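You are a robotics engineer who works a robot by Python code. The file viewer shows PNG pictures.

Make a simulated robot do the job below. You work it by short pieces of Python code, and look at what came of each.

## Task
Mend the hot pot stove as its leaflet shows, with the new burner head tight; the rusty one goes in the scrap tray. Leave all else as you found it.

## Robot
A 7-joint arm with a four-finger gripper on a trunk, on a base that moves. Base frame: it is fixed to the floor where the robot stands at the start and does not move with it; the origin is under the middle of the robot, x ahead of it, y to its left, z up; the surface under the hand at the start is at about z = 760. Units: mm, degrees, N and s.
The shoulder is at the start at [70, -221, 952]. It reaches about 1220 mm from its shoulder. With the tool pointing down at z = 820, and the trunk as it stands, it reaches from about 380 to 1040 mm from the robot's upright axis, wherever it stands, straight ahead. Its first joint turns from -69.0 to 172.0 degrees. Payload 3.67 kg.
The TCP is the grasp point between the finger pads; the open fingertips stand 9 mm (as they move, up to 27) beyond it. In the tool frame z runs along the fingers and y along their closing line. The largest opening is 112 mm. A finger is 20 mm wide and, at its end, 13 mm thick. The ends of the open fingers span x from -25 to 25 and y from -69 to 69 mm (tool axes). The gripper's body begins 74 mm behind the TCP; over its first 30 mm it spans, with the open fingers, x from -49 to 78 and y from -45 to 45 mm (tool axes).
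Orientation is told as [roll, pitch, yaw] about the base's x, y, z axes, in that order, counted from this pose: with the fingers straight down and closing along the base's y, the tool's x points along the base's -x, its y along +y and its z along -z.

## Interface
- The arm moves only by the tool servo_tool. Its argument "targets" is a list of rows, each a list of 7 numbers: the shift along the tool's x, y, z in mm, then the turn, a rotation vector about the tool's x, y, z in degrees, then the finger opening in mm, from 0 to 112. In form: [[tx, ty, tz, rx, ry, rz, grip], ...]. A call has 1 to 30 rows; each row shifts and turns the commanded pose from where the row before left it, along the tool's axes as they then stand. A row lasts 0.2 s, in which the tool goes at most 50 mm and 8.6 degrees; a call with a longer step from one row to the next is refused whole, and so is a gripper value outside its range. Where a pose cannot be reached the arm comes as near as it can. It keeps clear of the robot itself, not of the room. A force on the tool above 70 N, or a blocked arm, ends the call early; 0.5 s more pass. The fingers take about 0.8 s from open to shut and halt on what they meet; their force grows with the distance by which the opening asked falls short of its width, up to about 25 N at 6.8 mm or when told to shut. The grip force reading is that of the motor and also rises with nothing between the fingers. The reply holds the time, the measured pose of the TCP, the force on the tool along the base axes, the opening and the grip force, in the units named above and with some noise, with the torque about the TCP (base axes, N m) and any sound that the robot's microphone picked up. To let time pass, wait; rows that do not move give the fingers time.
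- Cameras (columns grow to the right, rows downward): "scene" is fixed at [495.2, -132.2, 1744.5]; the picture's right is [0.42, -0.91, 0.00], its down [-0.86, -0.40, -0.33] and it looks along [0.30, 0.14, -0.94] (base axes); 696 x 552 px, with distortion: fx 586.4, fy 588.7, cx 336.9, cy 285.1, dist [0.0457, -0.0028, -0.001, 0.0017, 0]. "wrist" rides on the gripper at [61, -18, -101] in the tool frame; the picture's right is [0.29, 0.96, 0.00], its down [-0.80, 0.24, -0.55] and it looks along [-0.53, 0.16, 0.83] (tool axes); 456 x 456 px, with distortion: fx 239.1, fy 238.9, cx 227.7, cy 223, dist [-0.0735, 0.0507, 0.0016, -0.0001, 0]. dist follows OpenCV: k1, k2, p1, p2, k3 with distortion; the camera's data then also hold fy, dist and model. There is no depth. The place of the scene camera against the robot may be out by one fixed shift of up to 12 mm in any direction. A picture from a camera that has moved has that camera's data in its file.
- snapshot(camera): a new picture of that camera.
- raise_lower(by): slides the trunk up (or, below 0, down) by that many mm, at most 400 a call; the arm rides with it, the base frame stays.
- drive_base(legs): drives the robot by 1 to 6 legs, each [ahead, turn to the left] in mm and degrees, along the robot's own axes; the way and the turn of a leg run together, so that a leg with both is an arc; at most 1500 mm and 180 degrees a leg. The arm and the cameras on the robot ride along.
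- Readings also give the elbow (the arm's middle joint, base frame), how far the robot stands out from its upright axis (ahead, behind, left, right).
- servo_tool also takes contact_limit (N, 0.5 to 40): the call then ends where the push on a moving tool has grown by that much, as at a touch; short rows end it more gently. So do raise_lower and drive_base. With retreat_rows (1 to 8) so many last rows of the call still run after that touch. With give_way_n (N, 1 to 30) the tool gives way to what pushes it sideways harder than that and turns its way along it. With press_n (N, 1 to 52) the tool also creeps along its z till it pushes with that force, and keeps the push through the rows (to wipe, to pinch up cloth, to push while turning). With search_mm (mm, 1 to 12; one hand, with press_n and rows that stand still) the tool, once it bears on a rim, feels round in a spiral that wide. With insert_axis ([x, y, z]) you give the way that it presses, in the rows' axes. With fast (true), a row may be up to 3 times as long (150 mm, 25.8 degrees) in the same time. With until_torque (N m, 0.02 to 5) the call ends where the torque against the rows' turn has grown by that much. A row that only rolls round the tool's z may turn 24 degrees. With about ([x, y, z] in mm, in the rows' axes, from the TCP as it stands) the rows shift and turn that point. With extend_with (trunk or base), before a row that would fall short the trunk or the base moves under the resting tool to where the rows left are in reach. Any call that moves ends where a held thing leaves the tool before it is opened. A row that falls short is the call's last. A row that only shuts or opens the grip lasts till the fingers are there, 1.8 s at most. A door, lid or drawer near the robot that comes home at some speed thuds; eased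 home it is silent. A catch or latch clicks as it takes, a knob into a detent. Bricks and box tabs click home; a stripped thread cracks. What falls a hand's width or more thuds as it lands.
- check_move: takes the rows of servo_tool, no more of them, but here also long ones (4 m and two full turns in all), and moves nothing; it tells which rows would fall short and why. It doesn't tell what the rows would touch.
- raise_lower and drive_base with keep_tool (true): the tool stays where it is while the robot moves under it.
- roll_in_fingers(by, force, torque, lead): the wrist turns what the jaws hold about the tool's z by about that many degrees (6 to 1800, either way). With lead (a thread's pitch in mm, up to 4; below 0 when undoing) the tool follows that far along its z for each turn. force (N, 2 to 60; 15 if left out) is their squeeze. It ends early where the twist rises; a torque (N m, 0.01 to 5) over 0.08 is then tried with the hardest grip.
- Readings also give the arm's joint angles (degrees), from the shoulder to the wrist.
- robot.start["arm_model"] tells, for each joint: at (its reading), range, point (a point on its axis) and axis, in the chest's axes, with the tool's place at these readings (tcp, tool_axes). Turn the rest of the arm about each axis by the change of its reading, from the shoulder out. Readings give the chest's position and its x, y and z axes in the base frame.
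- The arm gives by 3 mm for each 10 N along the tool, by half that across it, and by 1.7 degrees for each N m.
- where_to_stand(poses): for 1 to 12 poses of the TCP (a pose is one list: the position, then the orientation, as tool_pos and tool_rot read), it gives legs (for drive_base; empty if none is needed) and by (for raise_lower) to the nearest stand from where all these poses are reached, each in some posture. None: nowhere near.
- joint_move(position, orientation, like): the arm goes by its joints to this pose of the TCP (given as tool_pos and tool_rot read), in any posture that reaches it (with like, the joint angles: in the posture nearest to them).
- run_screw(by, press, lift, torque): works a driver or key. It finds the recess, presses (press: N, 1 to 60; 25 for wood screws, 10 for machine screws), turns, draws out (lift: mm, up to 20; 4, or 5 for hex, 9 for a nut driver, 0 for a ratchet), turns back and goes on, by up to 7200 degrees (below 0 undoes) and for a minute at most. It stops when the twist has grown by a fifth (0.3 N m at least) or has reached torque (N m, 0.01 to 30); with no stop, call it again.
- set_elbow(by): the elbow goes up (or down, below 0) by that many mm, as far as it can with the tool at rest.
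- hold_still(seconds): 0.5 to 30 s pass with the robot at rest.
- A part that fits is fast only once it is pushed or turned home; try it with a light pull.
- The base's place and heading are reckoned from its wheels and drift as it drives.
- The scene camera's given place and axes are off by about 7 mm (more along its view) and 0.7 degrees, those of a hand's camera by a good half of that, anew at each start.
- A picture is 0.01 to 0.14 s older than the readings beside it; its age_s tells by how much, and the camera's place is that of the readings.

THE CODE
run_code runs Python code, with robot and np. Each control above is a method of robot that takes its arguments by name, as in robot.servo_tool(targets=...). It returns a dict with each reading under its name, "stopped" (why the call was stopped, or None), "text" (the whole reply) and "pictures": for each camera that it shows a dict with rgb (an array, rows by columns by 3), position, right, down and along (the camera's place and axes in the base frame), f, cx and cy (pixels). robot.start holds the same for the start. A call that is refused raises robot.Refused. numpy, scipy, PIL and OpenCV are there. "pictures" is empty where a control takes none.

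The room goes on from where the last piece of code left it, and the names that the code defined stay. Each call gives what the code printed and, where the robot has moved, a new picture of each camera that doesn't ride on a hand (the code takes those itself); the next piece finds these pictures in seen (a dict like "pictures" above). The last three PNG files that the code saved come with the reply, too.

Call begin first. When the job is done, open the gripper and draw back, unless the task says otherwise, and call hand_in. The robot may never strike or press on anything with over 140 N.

Request:
begin()

```text
The code runs in /workdir/runs/start0.
t: 0.0
tool_pos: [630.6, -80.2, 1005.5]
tool_rot: [0.1, -0.1, 0.0]
contact_force: [-0.1, -0.3, 0.4]
torque: [0.04, 0.01, 0.01]
opening: 112.0
grasp_force: 0.1
joint angles: [166.2, 1.4, 17.5, 109.2, -6.4, -58.2, 20.0]
elbow: [227.0, -223.0, 1449.1]
trunk travel left (down, up): [-400.0, 440.0]
robot x, y, heading: [-0.0, 0.8, -0.1]
stands out: [694.0, 280.0, 300.0, 300.0]
chest position: [1.7, 0.2, 951.2]
chest axes: [[1.0, 0.0, -0.0001], [0.0, 1.0, 0.0002], [0.0001, -0.0002, 1.0]]
at 0 s; pictures: scene
```

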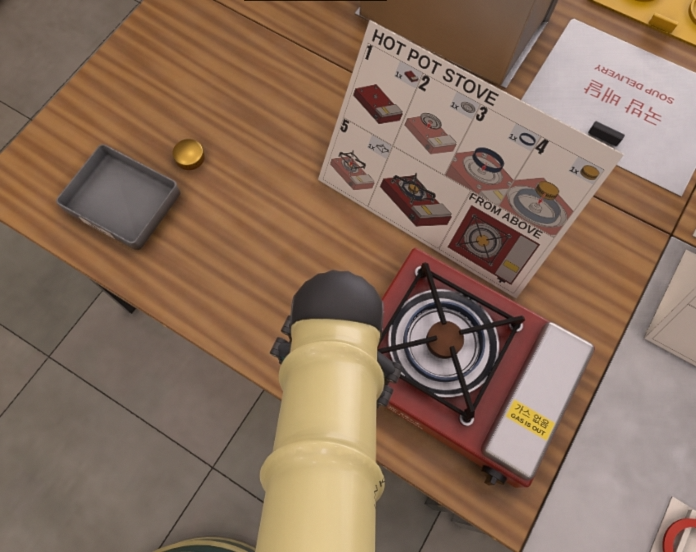

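```python
from PIL import Image
import cv2, json
print({k:v for k,v in robot.start.items() if k not in ('pictures',)})
s=robot.snapshot(camera='scene'); w=robot.snapshot(camera='wrist')
print(s.keys()); print({k:v for k,v in s['pictures']['scene'].items() if k!='rgb'})
print({k:v for k,v in w['pictures']['wrist'].items() if k!='rgb'})
S0=s['pictures']['scene']; W0=w['pictures']['wrist']
Image.fromarray(W0['rgb']).resize((912,912),Image.LANCZOS).save('w.png')
Image.fromarray(S0['rgb']).crop((310,10,630,310)).resize((1280,1200),Image.LANCZOS).save('a.png')
Image.fromarray(S0['rgb']).crop((360,230,610,500)).resize((1000,1080),Image.LANCZOS).save('b.png')
```

```text
{'stopped': None, 'text': 't: 0.0\ntool_pos: [630.6, -80.2, 1005.5]\ntool_rot: [0.1, -0.1, 0.0]\ncontact_force: [-0.1, -0.3, 0.4]\ntorque: [0.04, 0.01, 0.01]\nopening: 112.0\ngrasp_force: 0.1\njoint angles: [166.2, 1.4, 17.5, 109.2, -6.4, -58.2, 20.0]\nelbow: [227.0, -223.0, 1449.1]\ntrunk travel left (down, up): [-400.0, 440.0]\nrobot x, y, heading: [-0.0, 0.8, -0.1]\nstands out: [694.0, 280.0, 300.0, 300.0]\nchest position: [1.7, 0.2, 951.2]\nchest axes: [[1.0, 0.0, -0.0001], [0.0, 1.0, 0.0002], [0.0001, -0.0002, 1.0]]', 't': 0.0, 'tool_pos': [630.6, -80.2, 1005.5], 'tool_rot': [0.1, -0.1, 0.0], 'contact_force': [-0.1, -0.3, 0.4], 'torque': [0.04, 0.01, 0.01], 'opening': 112.0, 'grasp_force': 0.1, 'joint angles': [166.2, 1.4, 17.5, 109.2, -6.4, -58.2, 20.0], 'elbow': [227.0, -223.0, 1449.1], 'trunk travel left (down, up)': [-400.0, 440.0], 'robot x, y, heading': [-0.0, 0.8, -0.1], 'stands out': [694.0, 280.0, 300.0, 300.0], 'chest position': [1.7, 0.2, 951.2], 'chest axes': [[1.0, 0.0, -0.0001], [0.0, 1.0, 0.0002], [0.0001, -0.0002, 1.0]], 'arm_model': {'at': [166.2, 1.39, 17.48, 109.19, -6.35, -58.17, 20.04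], 'range': [[-66.0, 170.0], [-23.0, 147.0], [-147.0, 147.0], [2.0, 144.0], [-164.0, 164.0], [-115.0, 115.0], [-172.0, 172.0]], 'point': [[69.9, -136.0, 0.1], [69.9, -221.3, 0.1], [107.1, -225.0, 151.6], [227.8, -222.8, 496.9], [369.7, -175.2, 446.8], [630.3, -80.1, 274.7], [630.3, -80.1, 219.7]], 'axis': [[0.0, -1.0, 0.0002], [0.9712, -0.0001, -0.2384], [0.2384, -0.024, 0.9709], [-0.2862, 0.9536, 0.0939], [0.7982, 0.2915, -0.5273], [0.3431, -0.9393, 0.0002], [0.0002, -0.0001, -1.0]], 'slides': [False, False, False, False, False, False, False], 'tcp': [630.3, -80.1, 53.2], 'tool_axes': [[-1.0, -0.0005, -0.0002], [-0.0005, 1.0, -0.0001], [0.0002, -0.0001, -1.0]]}}
dict_keys(['stopped', 'text', 'taken', 'pictures'])
{'position': array([ 495.2, -132.2, 1744.5]), 'right': array([ 0.4229, -0.9062,  0.    ]), 'down': array([-0.8562, -0.3996, -0.3273]), 'along': array([ 0.2966,  0.1384, -0.9449]), 'f': 586.4, 'cx': 336.9, 'cy': 285.1, 'fy': 588.7, 'dist': array([ 0.0457, -0.0028, -0.001 ,  0.0017,  0.    ]), 'model': 'radial', 'age_s': 0.051}
{'position': array([ 570.1,  -99.6, 1103.9]), 'right': array([-2.877e-01,  9.577e-01,  1.000e-04]), 'down': array([0.7975, 0.2395, 0.5538]), 'along': array([ 0.5304,  0.1593, -0.8326]), 'f': 239.1, 'cx': 227.7, 'cy': 223.0, 'fy': 238.9, 'dist': array([-0.0735,  0.0507,  0.0016, -0.0001,  0.    ]), 'model': 'radial', 'age_s': 0.039}
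at 0 s; pictures: w.png, a.png, b.png
```

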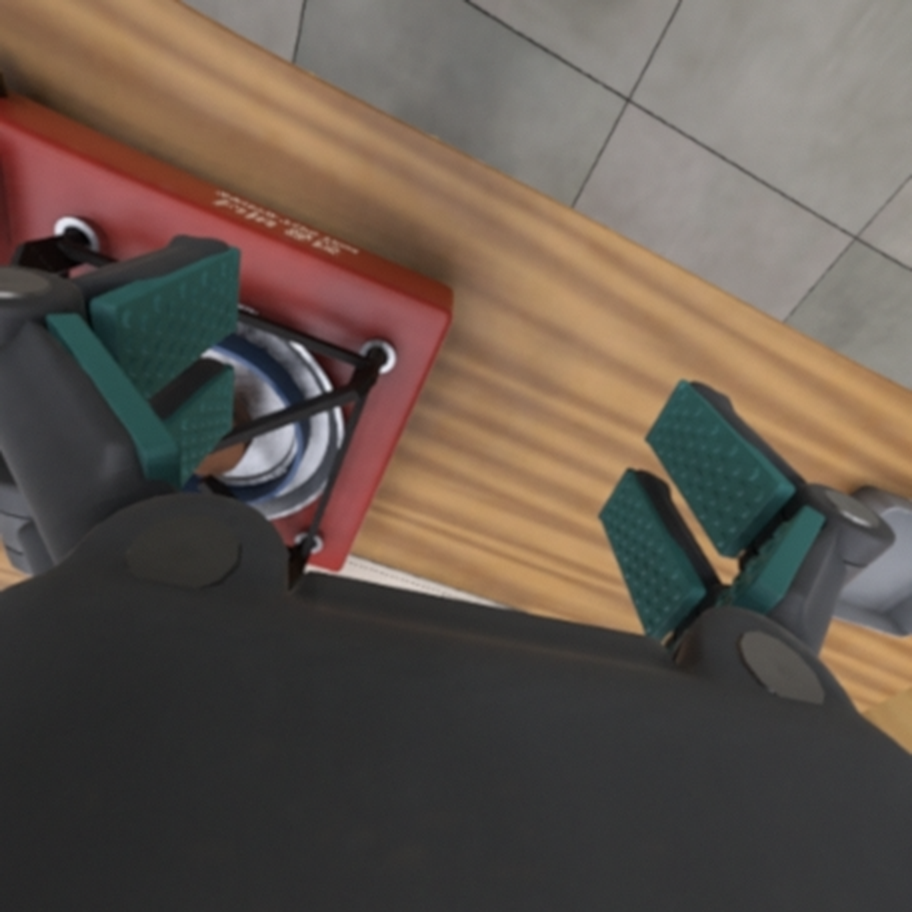

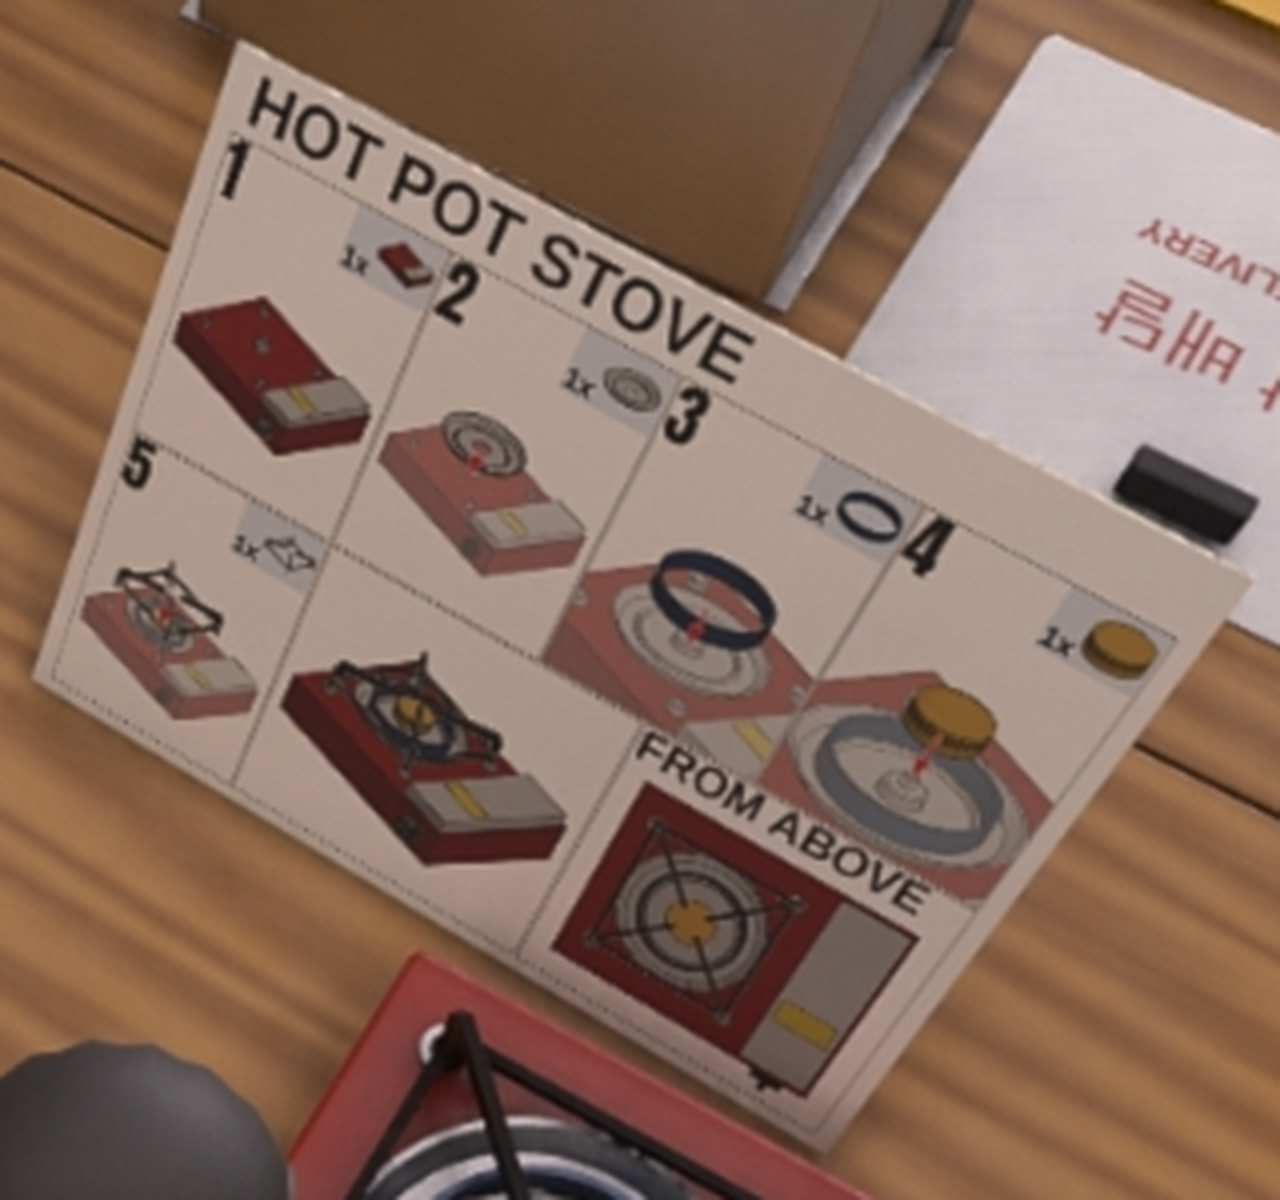

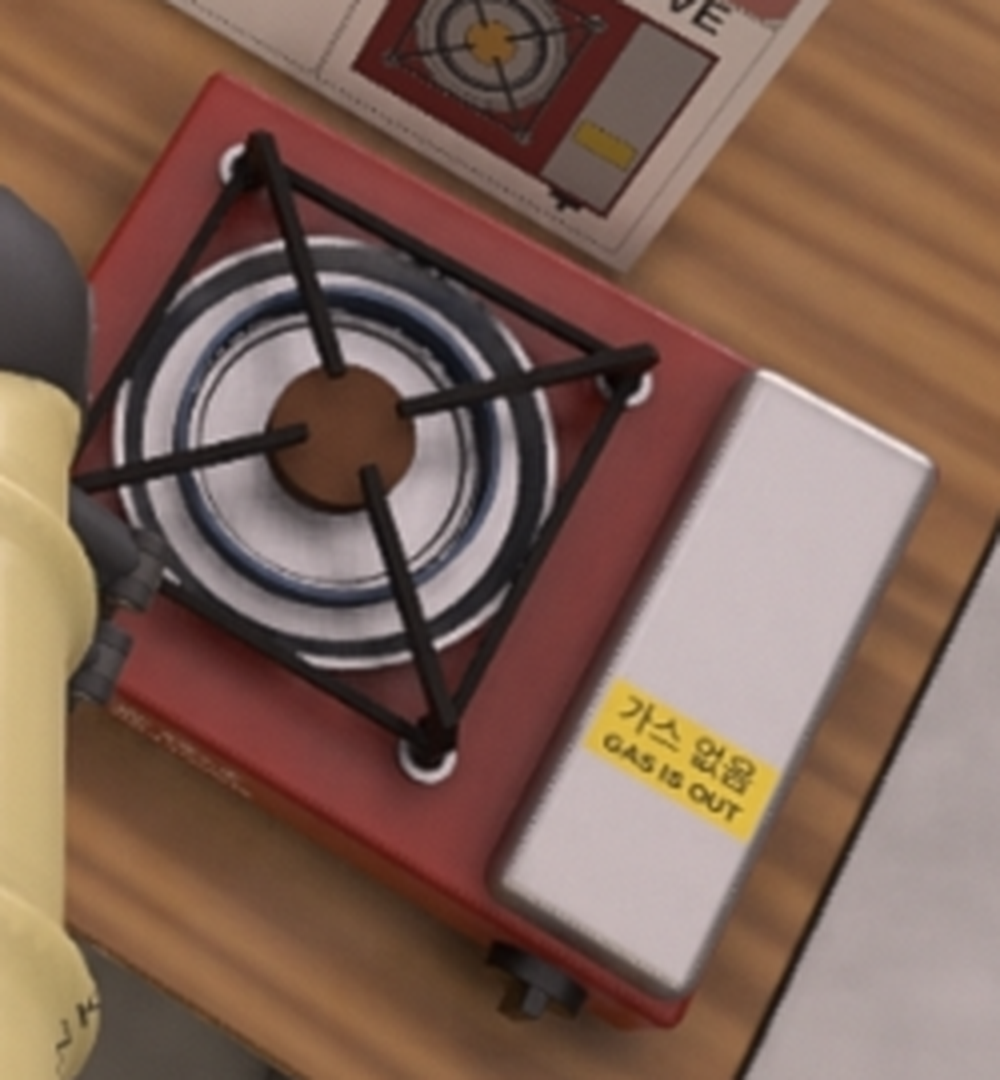

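```python
from scipy.spatial.transform import Rotation as Rot
R0=np.diag([-1.,1,-1])
def Rm(rpy): return Rot.from_euler('xyz',rpy,degrees=True).as_matrix()@R0
def rpy(R): return Rot.from_matrix(R@R0.T).as_euler('xyz',degrees=True)
def KK(p): return np.array([[p['f'],0,p['cx']],[0,p['fy'],p['cy']],[0,0,1.]])
def CR(p):
    M=np.array([p['right'],p['down'],p['along']],float); u,s_,v=np.linalg.svd(M); return u@v
def ray(p,uv):
    n=cv2.undistortPointsIter(np.array([[uv]],float),KK(p),np.array(p['dist'],float),None,None,(3,100,1e-9))[0,0]
    d=CR(p).T@np.array([n[0],n[1],1]); return np.array(p['position'],float),d/np.linalg.norm(d)
def onz(p,uv,z):
    o,d=ray(p,uv); return o+d*(z-o[2])/d[2]
def proj(p,X):
    X=np.atleast_2d(np.array(X,float)); Y=(X-p['position'])@CR(p).T
    return cv2.projectPoints(Y,np.zeros(3),np.zeros(3),KK(p),np.array(p['dist'],float))[0][:,0]
def tri(obs):
    A=np.zeros((3,3));b=np.zeros(3)
    for p,uv in obs:
        o,d=ray(p,uv);M=np.eye(3)-np.outer(d,d);A+=M;b+=M@o
    X=np.linalg.solve(A,b)
    return X,[np.round(proj(p,X)[0]-uv,1) for p,uv in obs]
np.set_printoptions(precision=1,suppress=True)
for n,uv,z in [('head',(445,339),850),('new',(188,153),780),('tray',(118,197),765),('A',(420,271),830),('B',(517,327),830),('C',(466,420),830),('stv1',(415,249),830),('stv2',(531,486),830),('leafL',(319,180),760),('leafR',(516,297),760),('tbl',(0,152),760),('tbl',(521,551),760),('tbl2',(672,223),760),('tbl3',(146,0),760)]:
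    print(n,onz(S0,uv,z))
Image.fromarray(S0['rgb']).crop((40,110,240,270)).resize((1000,800),Image.LANCZOS).save('a.png')
```

```text
head [ 766.9 -191.6  850. ]
new [916.4 373.1 780. ]
tray [786.8 451.6 765. ]
A [ 863.  -112.9  830. ]
B [ 840.  -289.6  830. ]
C [ 669.1 -267.8  830. ]
stv1 [895.9 -90.3 830. ]
stv2 [ 621.4 -386.2  830. ]
leafL [979.6 131.3 760. ]
leafR [ 917.1 -282.1  760. ]
tbl [774.5 704.  760. ]
tbl [ 536.3 -421.1  760. ]
tbl2 [1168.  -487.8  760. ]
tbl3 [1205.5  641.9  760. ]
at 0 s; pictures: a.png
```

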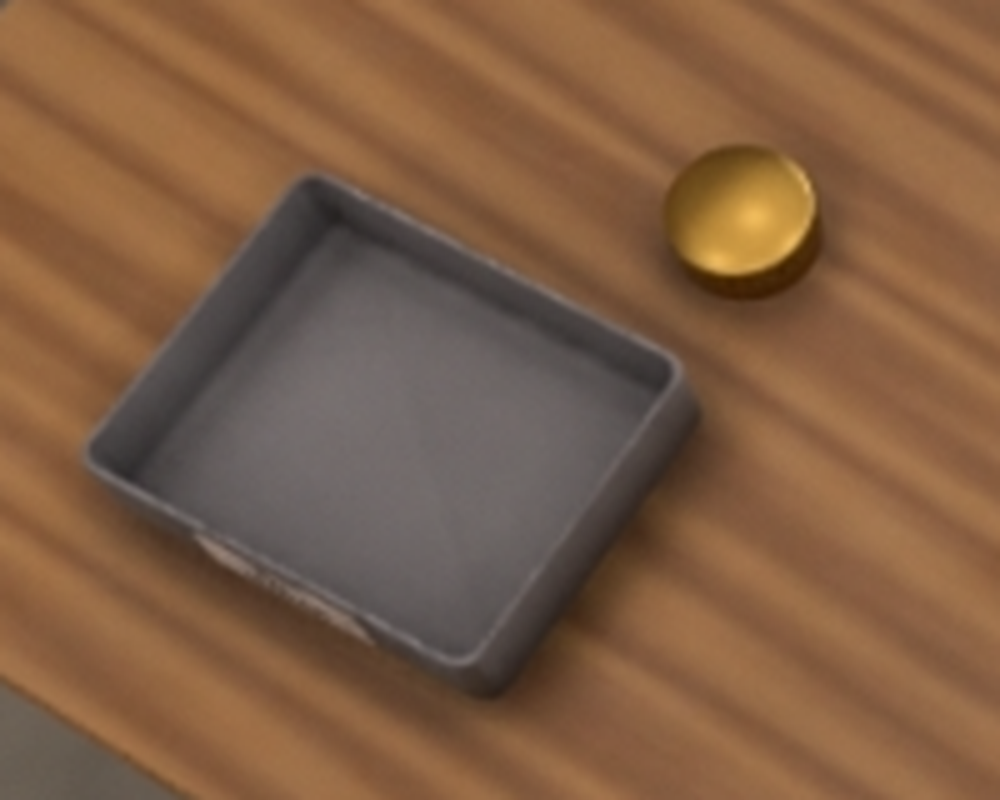

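```python
for z in (900,950,1000,1050):
    a=onz(S0,(370,20),z);b=onz(S0,(622,153),z);print(z,a,b,np.linalg.norm(a-b))
ST={'r':robot.start}
def note(r):
    ST['r']=r; return r
def show(r):
    print('t',r['t'],'pos',r['tool_pos'],'rot',r['tool_rot'],'F',r['contact_force'],'T',r['torque'],'open',r['opening'],'gf',r['grasp_force'],'J',r['joint angles'],'STOP' if r['stopped'] else '',r['stopped'] or '')
    ex=[l for l in r['text'].split('\n') if l.split(':')[0] not in ('t','tool_pos','tool_rot','contact_force','torque','opening','grasp_force','joint angles','elbow','trunk travel left (down, up)','robot x, y, heading','stands out','chest position','chest axes')]
    if ex: print('  ',ex)
CMD={'p':np.array(robot.start['tool_pos']),'R':Rm(robot.start['tool_rot']),'g':112}
def sync(r=None):
    r=r or ST['r']; CMD['p']=np.array(r['tool_pos']); CMD['R']=Rm(r['tool_rot'])
def rows_to(p0,Ra,p1,Rb,g,step=35,ang=7):
    rv=Rot.from_matrix(Ra.T@Rb).as_rotvec(degrees=True)
    n=int(max(1,np.ceil(np.linalg.norm(p1-p0)/step),np.ceil(np.linalg.norm(rv)/ang)))
    rows=[];R=Ra.copy()
    for i in range(n):
        rows.append([*(R.T@((p1-p0)/n)),*(rv/n),g]); R=R@Rot.from_rotvec(rv/n,degrees=True).as_matrix()
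    return [[float(x) for x in r] for r in rows]
def go(p=None,o=None,g=None,step=35,ang=7,meas=True,quiet=False,settle=1,**kw):
    if meas: sync()
    p1=CMD['p'] if p is None else np.array(p,float); Rb=CMD['R'] if o is None else (Rm(o) if np.ndim(o)==1 else np.array(o))
    if g is not None: CMD['g']=g
    rows=rows_to(CMD['p'],CMD['R'],p1,Rb,CMD['g'],step,ang)+[[0,0,0,0,0,0,float(CMD['g'])]]*settle
    for i in range(0,len(rows),30):
        r=note(robot.servo_tool(targets=rows[i:i+30],**kw))
        if r['stopped']: break
    if r['stopped']: sync()
    else: CMD['p']=p1;CMD['R']=Rb
    if not quiet or r['stopped']: show(r)
    return r
def grip(g,n=2):
    CMD['g']=g
    r=note(robot.servo_tool(targets=[[0,0,0,0,0,0,float(g)]]*n)); show(r); return r
def snap(cam='wrist',fn=None,sc=2,crop=None):
    p=robot.snapshot(camera=cam)['pictures'][cam]
    if fn: save(p,fn,sc,crop)
    return p
def save(p,fn,sc=2,crop=None):
    im=Image.fromarray(p['rgb'])
    if crop: im=im.crop(crop)
    im.resize((int(im.width*sc),int(im.height*sc)),Image.LANCZOS).save(fn)
r=go([790,-175,1010],[0,0,0])
W1=snap('wrist','w1.png')
```

```text
900 [1236.7  149.1  900. ] [1161.2 -332.7  900. ] 487.6160345228324
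950 [1192.8  132.4  950. ] [1121.8 -320.8  950. ] 458.7459318275789
1000 [1148.9  115.8 1000. ] [1082.4 -308.9 1000. ] 429.8758291323254
1050 [1105.    99.1 1050. ] [1042.9 -297.1 1050. ] 401.00572643707187
t 2.5 pos [791.0, -176.2, 1010.2] rot [0.1, -0.1, 0.0] F [0.1, -0.3, 0.0] T [0.0, 0.03, 0.02] open 112.0 gf 0.1 J [152.0, 5.1, 11.0, 87.3, -10.5, -66.2, 11.7]  
   ["joints allow a turn about the tool's z of: [100.0, -220.0]"]
at 3 s; pictures: scene, w1.png
```

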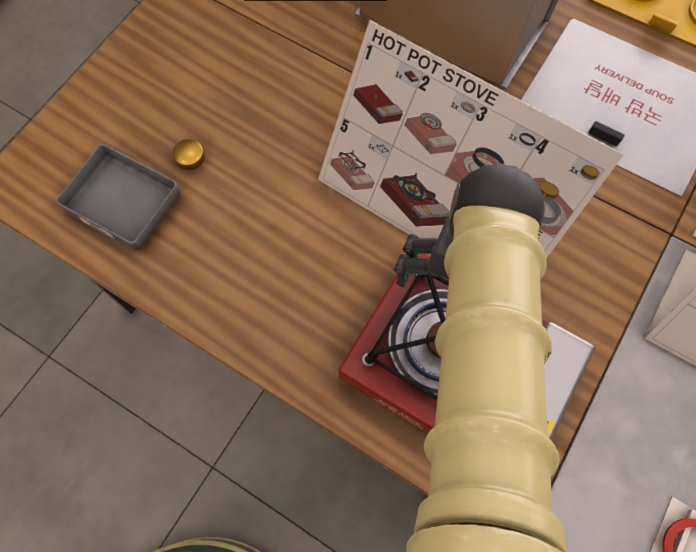

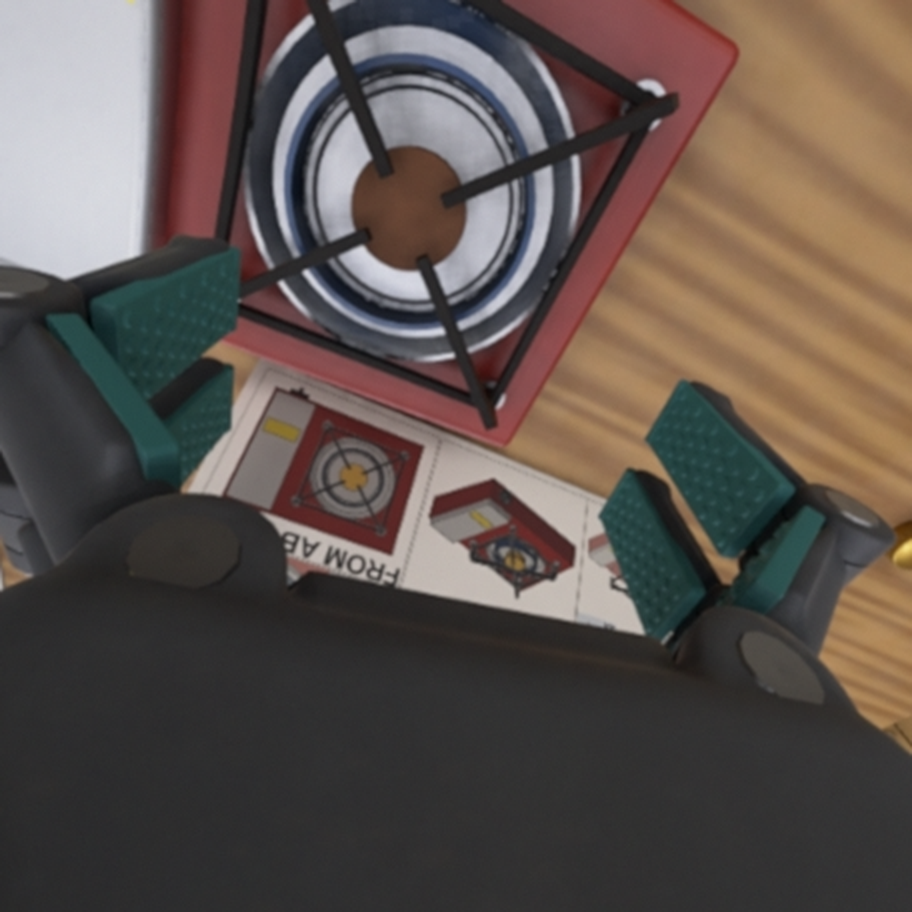

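```python
r=go([720,-190,980],[0,0,0]); W2=snap('wrist','w2.png')
r=go([720,-130,960],[-25,-20,0]); W3=snap('wrist','w3.png')
r=go([680,-200,940],[0,-25,0]); W4=snap('wrist','w4.png')
```

```text
t 3.8 pos [718.8, -187.9, 979.3] rot [-0.1, 0.3, 0.0] F [-0.4, -0.1, 0.6] T [0.0, -0.03, 0.03] open 112.0 gf 0.1 J [157.8, 6.8, 10.0, 100.4, -11.7, -59.5, 12.8]  
   ["joints allow a turn about the tool's z of: [90.0, -220.0]"]
t 7.3 pos [720.2, -130.0, 959.1] rot [-25.0, -20.0, 0.1] F [-0.3, -0.3, -0.4] T [0.01, -0.01, 0.01] open 112.0 gf 0.0 J [148.6, 16.8, 38.6, 109.1, -69.7, -70.9, 68.4]  
   ["joints allow a turn about the tool's z of: [130.0, -240.0]"]
t 8.7 pos [679.9, -200.5, 941.3] rot [-0.1, -25.1, -0.1] F [-0.2, -0.4, -0.2] T [0.01, 0.01, 0.01] open 112.0 gf 0.0 J [152.6, 40.1, 36.9, 122.1, -77.0, -54.3, 64.6]  
   ["joints allow a turn about the tool's z of: [200.0, -240.0]"]
at 9 s; pictures: scene, w2.png, w3.png, w4.png
```

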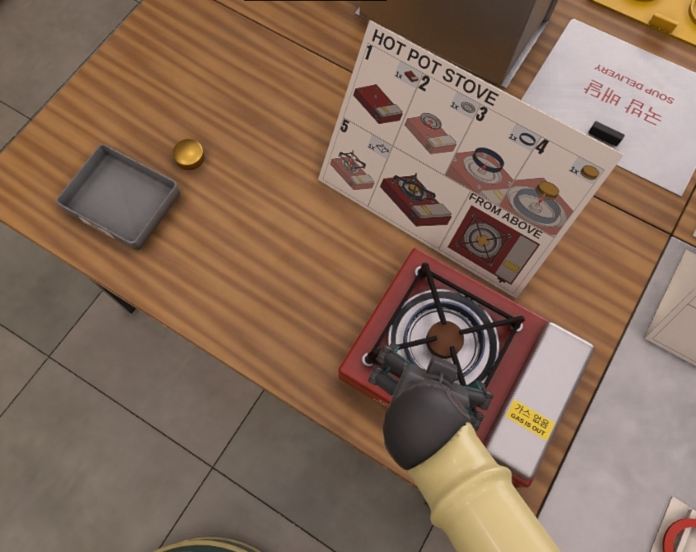

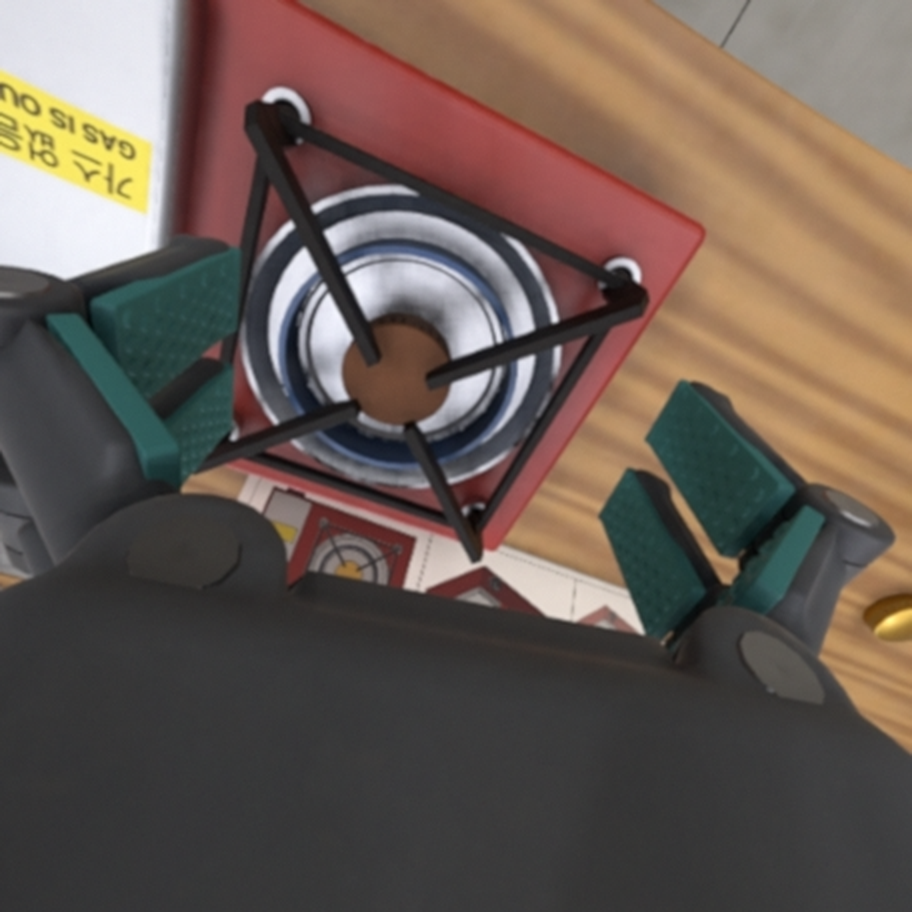

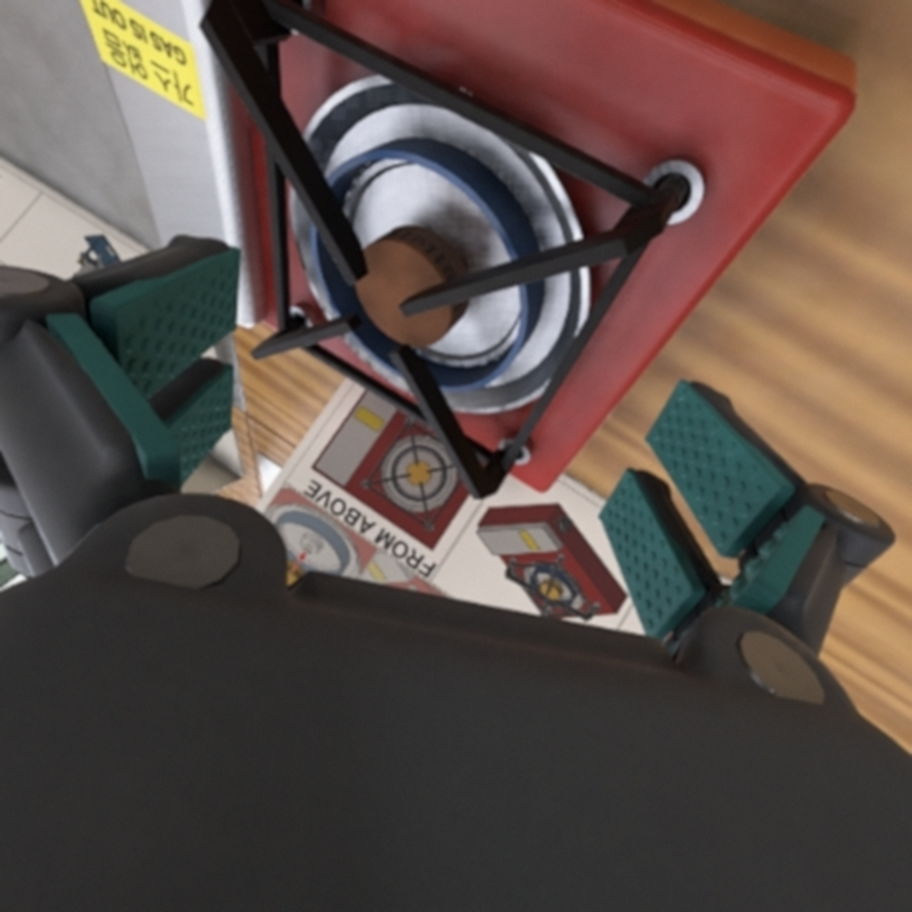

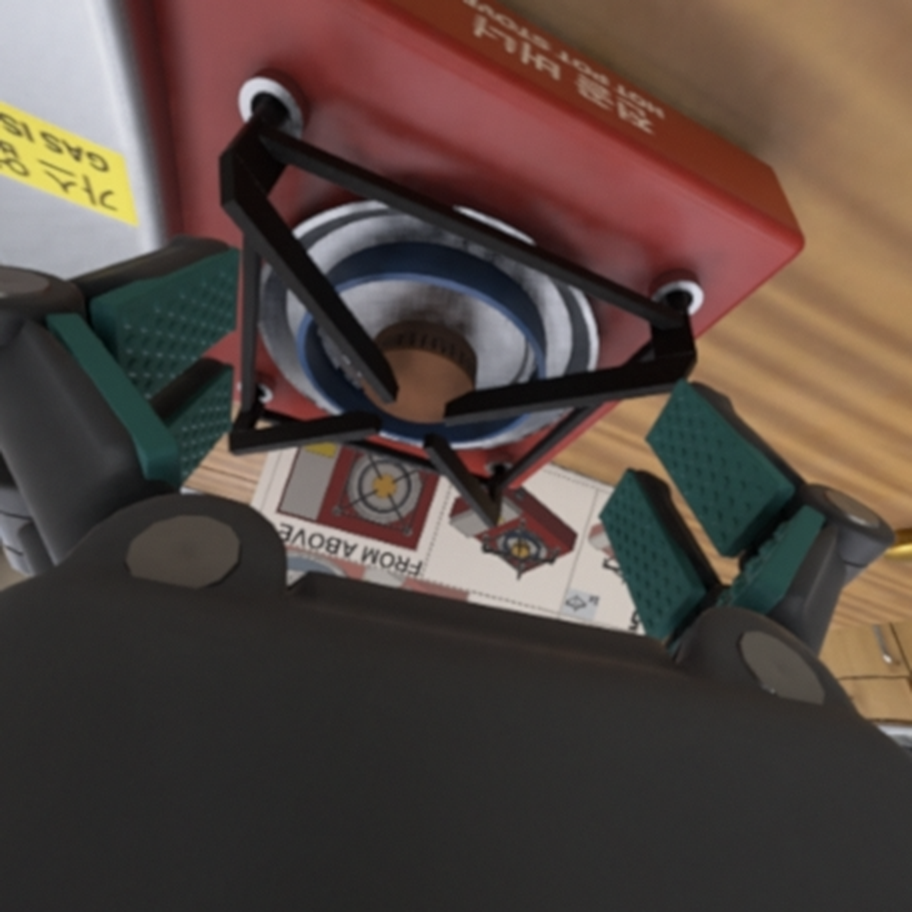

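```python
def T(name,*obs,sc=2):
    X,e=tri([(p,(np.array(uv)+.5)/sc-.5) for p,uv in obs]); print(name,X,e); return X
H=T('head',(W1,(409,207)),(W2,(397,374)),(W3,(407,293)))
Ci=T('Ci',(W1,(386,174)),(W2,(374,362)),(W3,(360,277)),(W4,(392,400)))
Di=T('Di',(W1,(446,201)),(W2,(428,381)),(W3,(404,306)),(W4,(447,412)))
Ai=T('Ai',(W1,(423,259)),(W2,(410,426)),(W3,(399,350)),(W4,(430,440)))
Bi=T('Bi',(W1,(369,234)),(W2,(357,408)),(W3,(353,322)),(W4,(378,428)))
Co=T('Co',(W2,(254,116)),(W3,(207,27)),(W4,(228,200)))
Do=T('Do',(W1,(678,101)),(W2,(645,303)),(W3,(628,245)),(W4,(690,375)))
Ao=T('Ao',(W1,(492,426)),(W2,(477,560)),(W3,(480,495)),(W4,(494,522)))
Bo=T('Bo',(W3,(254,354)),(W4,(232,448)))
Ds=T('Ds',(W1,(646,103)),(W2,(621,277)),(W3,(674,191)),(W4,(677,298)))
Cs=T('Cs',(W2,(282,112)),(W4,(270,103)))
cor=T('corner',(W1,(738,50)),(W2,(705,232)),(W3,(853,98)),(W4,(803,241)))
save(W4,'a.png',5,(100,20,370,280)); save(W3,'b.png',5,(90,0,370,270))
```

```text
head [ 763.8 -206.2  861. ] [array([0. , 0.4]), array([0.3, 0.3]), array([-0.3, -0.7])]
Ci [ 750.9 -218.2  881.4] [array([-0.6, -0.1]), array([-0.3, -0.1]), array([-0.2,  0.2]), array([ 1.1, -0.1])]
Di [ 753.5 -192.7  881. ] [array([-2.5, -1.1]), array([-0.5,  0. ]), array([ 2.4, -1. ]), array([1. , 2.3])]
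Ai [ 780.2 -195.1  880.1] [array([-1.2, -0.8]), array([-0.9,  0.3]), array([ 1.7, -0.9]), array([0.7, 1.5])]
Bi [ 776.2 -221.2  882.1] [array([-1.5, -0.7]), array([-0.3,  0.1]), array([ 0.8, -0.1]), array([1. , 0.7])]
Co [ 673.9 -277.   884.8] [array([-1.7,  3.4]), array([-1.4, -7.2]), array([2.4, 2.4])]
Do [ 692.3 -115.2  882.1] [array([-2.6, -1.2]), array([-1.1,  1.2]), array([ 5.5, -4. ]), array([-0.5,  3.9])]
Ao [ 856.2 -135.5  881.6] [array([-1.2, -0.4]), array([-0.6, -0.7]), array([1.4, 0. ]), array([0.3, 1.4])]
Bo [ 839.9 -301.1  879.8] [array([ 0.9, -0.6]), array([-0.7,  0.9])]
Ds [ 690.8 -112.9  837.6] [array([-1.9,  0.1]), array([-1.1,  0.1]), array([ 1.8, -1.5]), array([1.8, 1.8])]
Cs [ 670.  -282.8  833.4] [array([-0.5, -0.2]), array([0.6, 0.2])]
corner [658.9 -77.5 823.4] [array([-1.8, -0.3]), array([-1.4, -0.8]), array([3.2, 0.1]), array([1.4, 1.8])]
at 9 s; pictures: a.png, b.png
```

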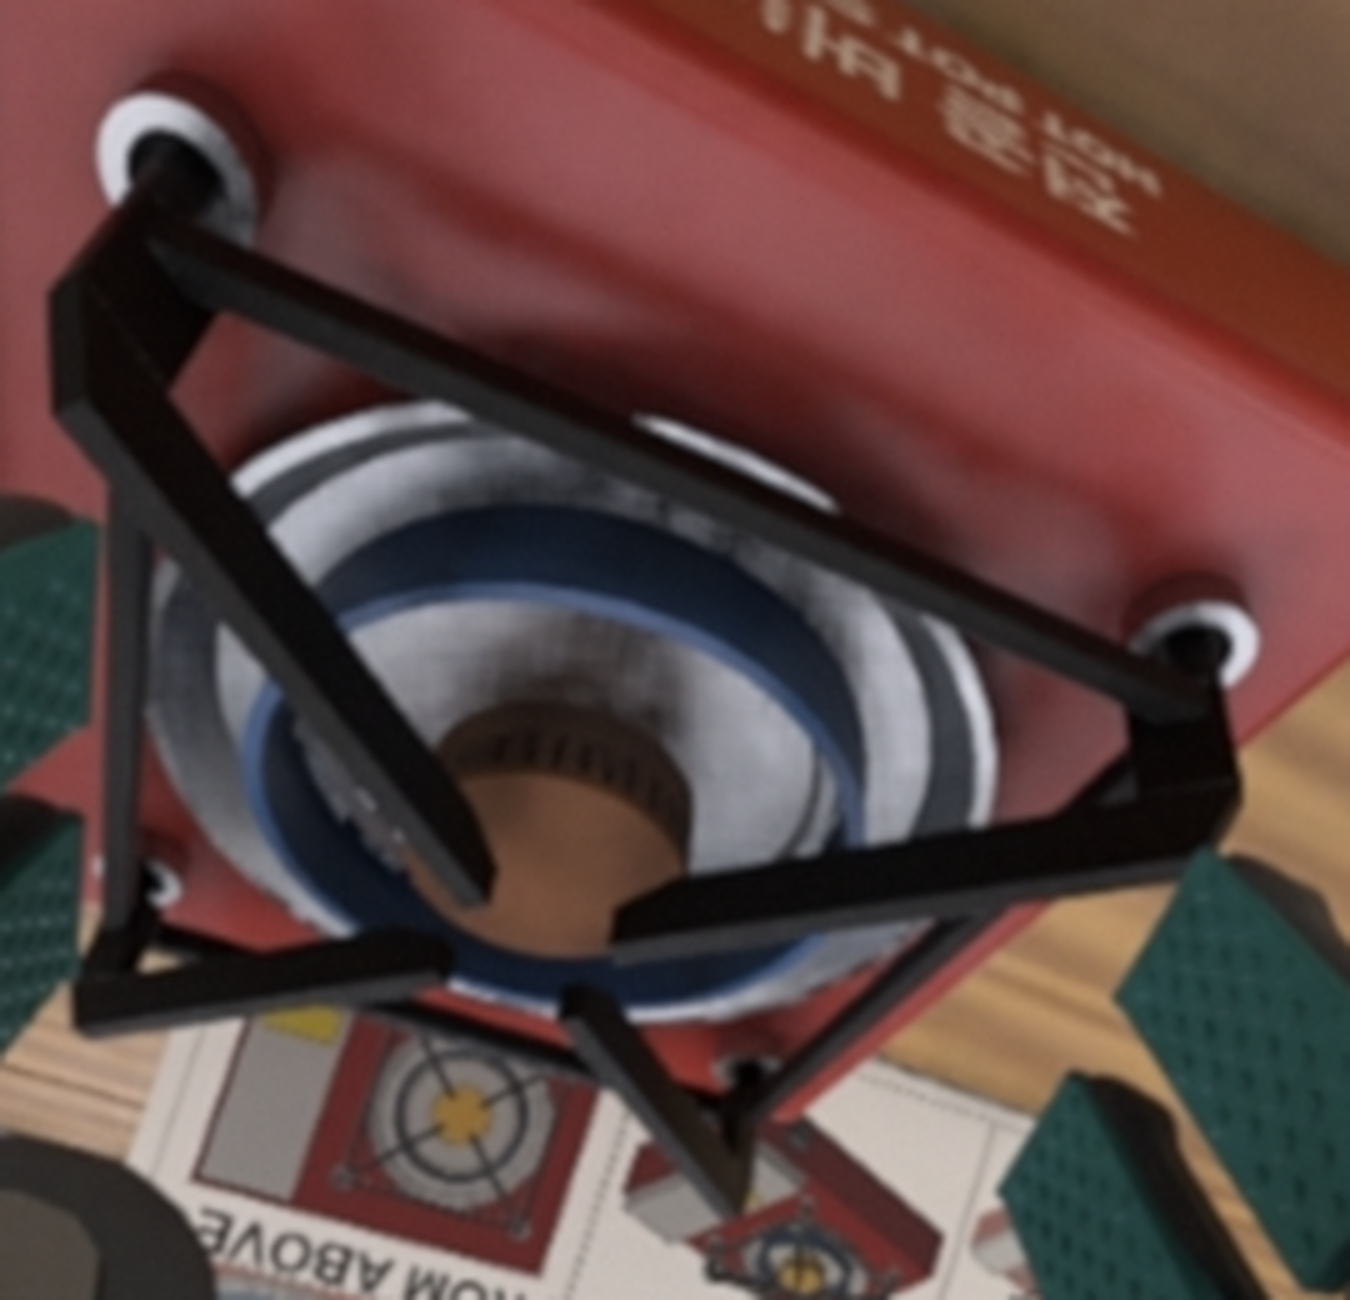

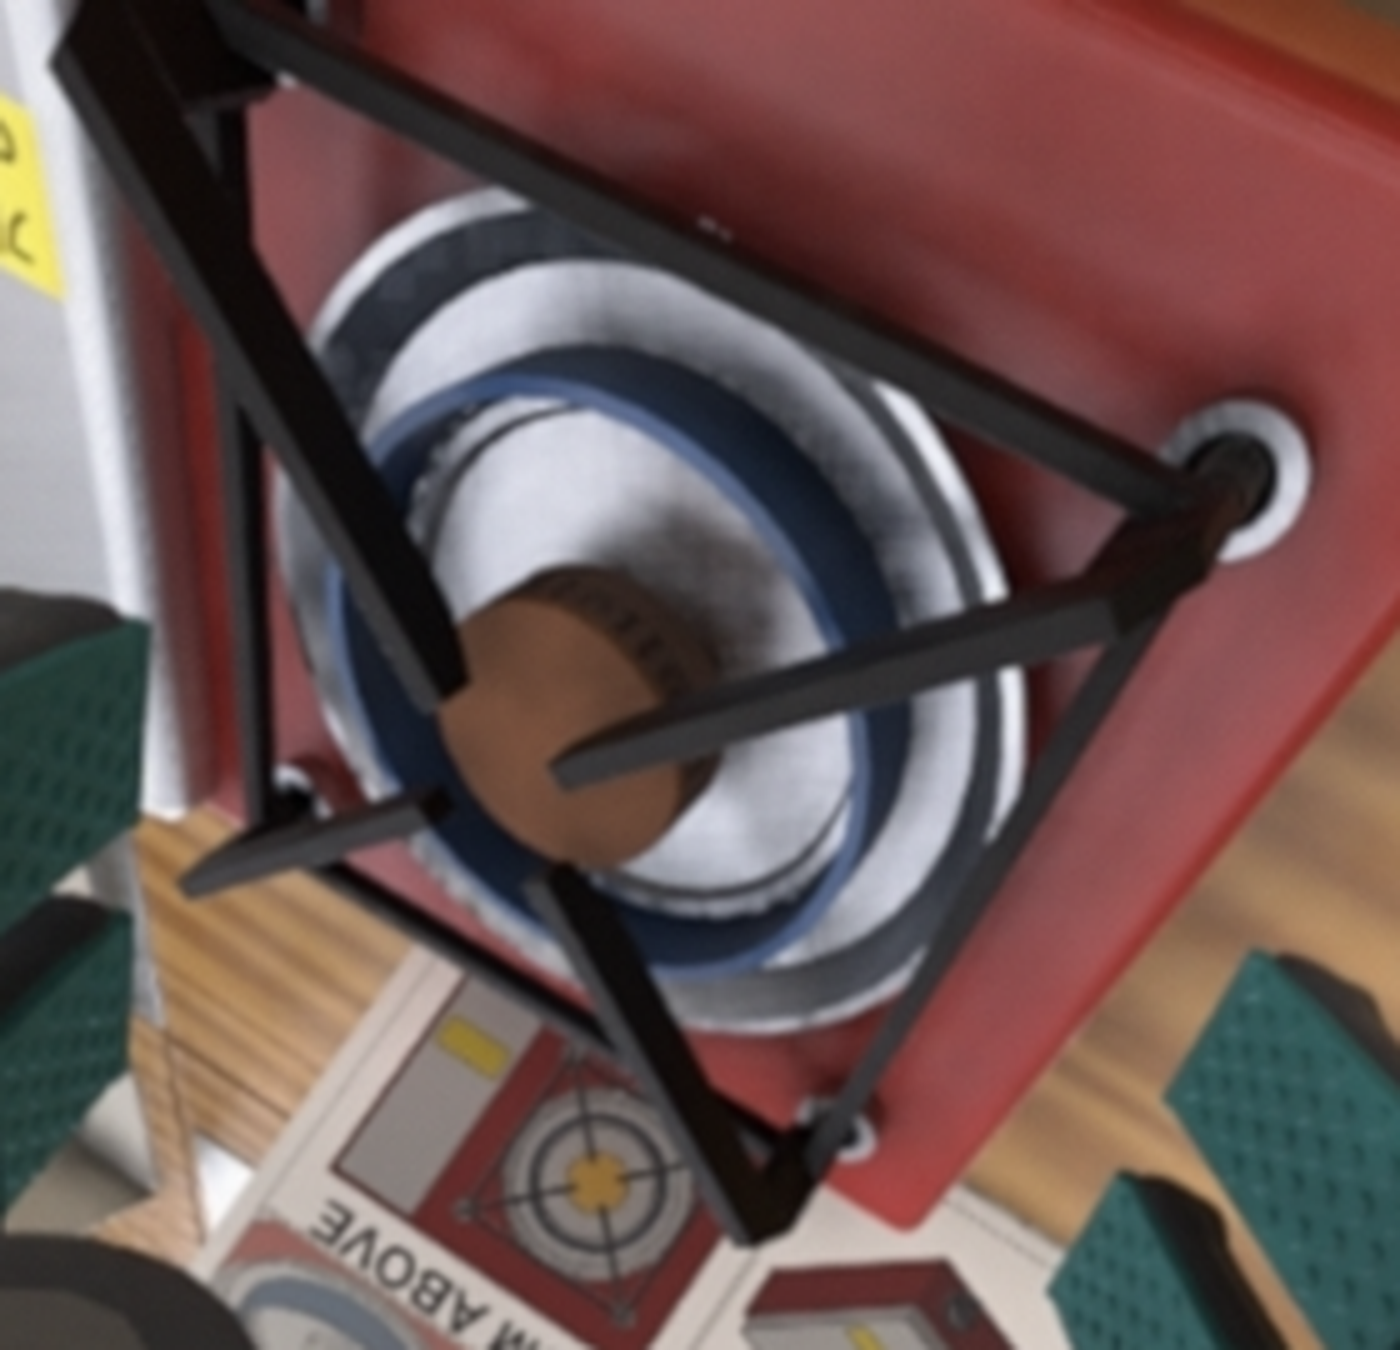

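```python
r=go([760,-190,1010],[0,-25,-8])
r=go([930,-180,1010],[0,-25,-8]); L1=snap('wrist')
Image.fromarray(L1['rgb']).crop((0,0,456,330)).rotate(180).resize((1368,990),Image.LANCZOS).save('a.png')
r=go([950,0,1010],[0,-25,-8]); L2=snap('wrist')
Image.fromarray(L2['rgb']).crop((0,0,456,330)).rotate(180).resize((1368,990),Image.LANCZOS).save('b.png')
```

```text
t 9.9 pos [759.2, -191.4, 1008.9] rot [0.2, -24.9, -8.1] F [0.4, -0.5, 0.3] T [0.02, 0.01, 0.01] open 112.0 gf 0.0 J [149.8, 33.7, 40.3, 107.3, -68.9, -59.9, 62.3]  
   ["joints allow a turn about the tool's z of: [180.0, -240.0]"]
t 11.6 pos [930.2, -178.3, 1009.9] rot [0.0, -25.0, -7.9] F [0.4, 1.0, -0.9] T [-0.02, 0.02, 0.0] open 112.0 gf 0.0 J [135.0, 24.4, 44.4, 80.1, -64.7, -61.6, 48.9]  
   ["joints allow a turn about the tool's z of: [170.0, -220.0]"]
t 13.3 pos [950.5, -1.4, 1010.7] rot [0.0, -25.1, -8.0] F [-0.1, 0.5, -0.7] T [-0.02, -0.02, -0.02] open 112.0 gf 0.0 J [130.7, 9.3, 48.3, 69.9, -61.0, -64.0, 54.9]  
   ["joints allow a turn about the tool's z of: [140.0, -230.0]"]
at 13 s; pictures: scene, a.png, b.png
```

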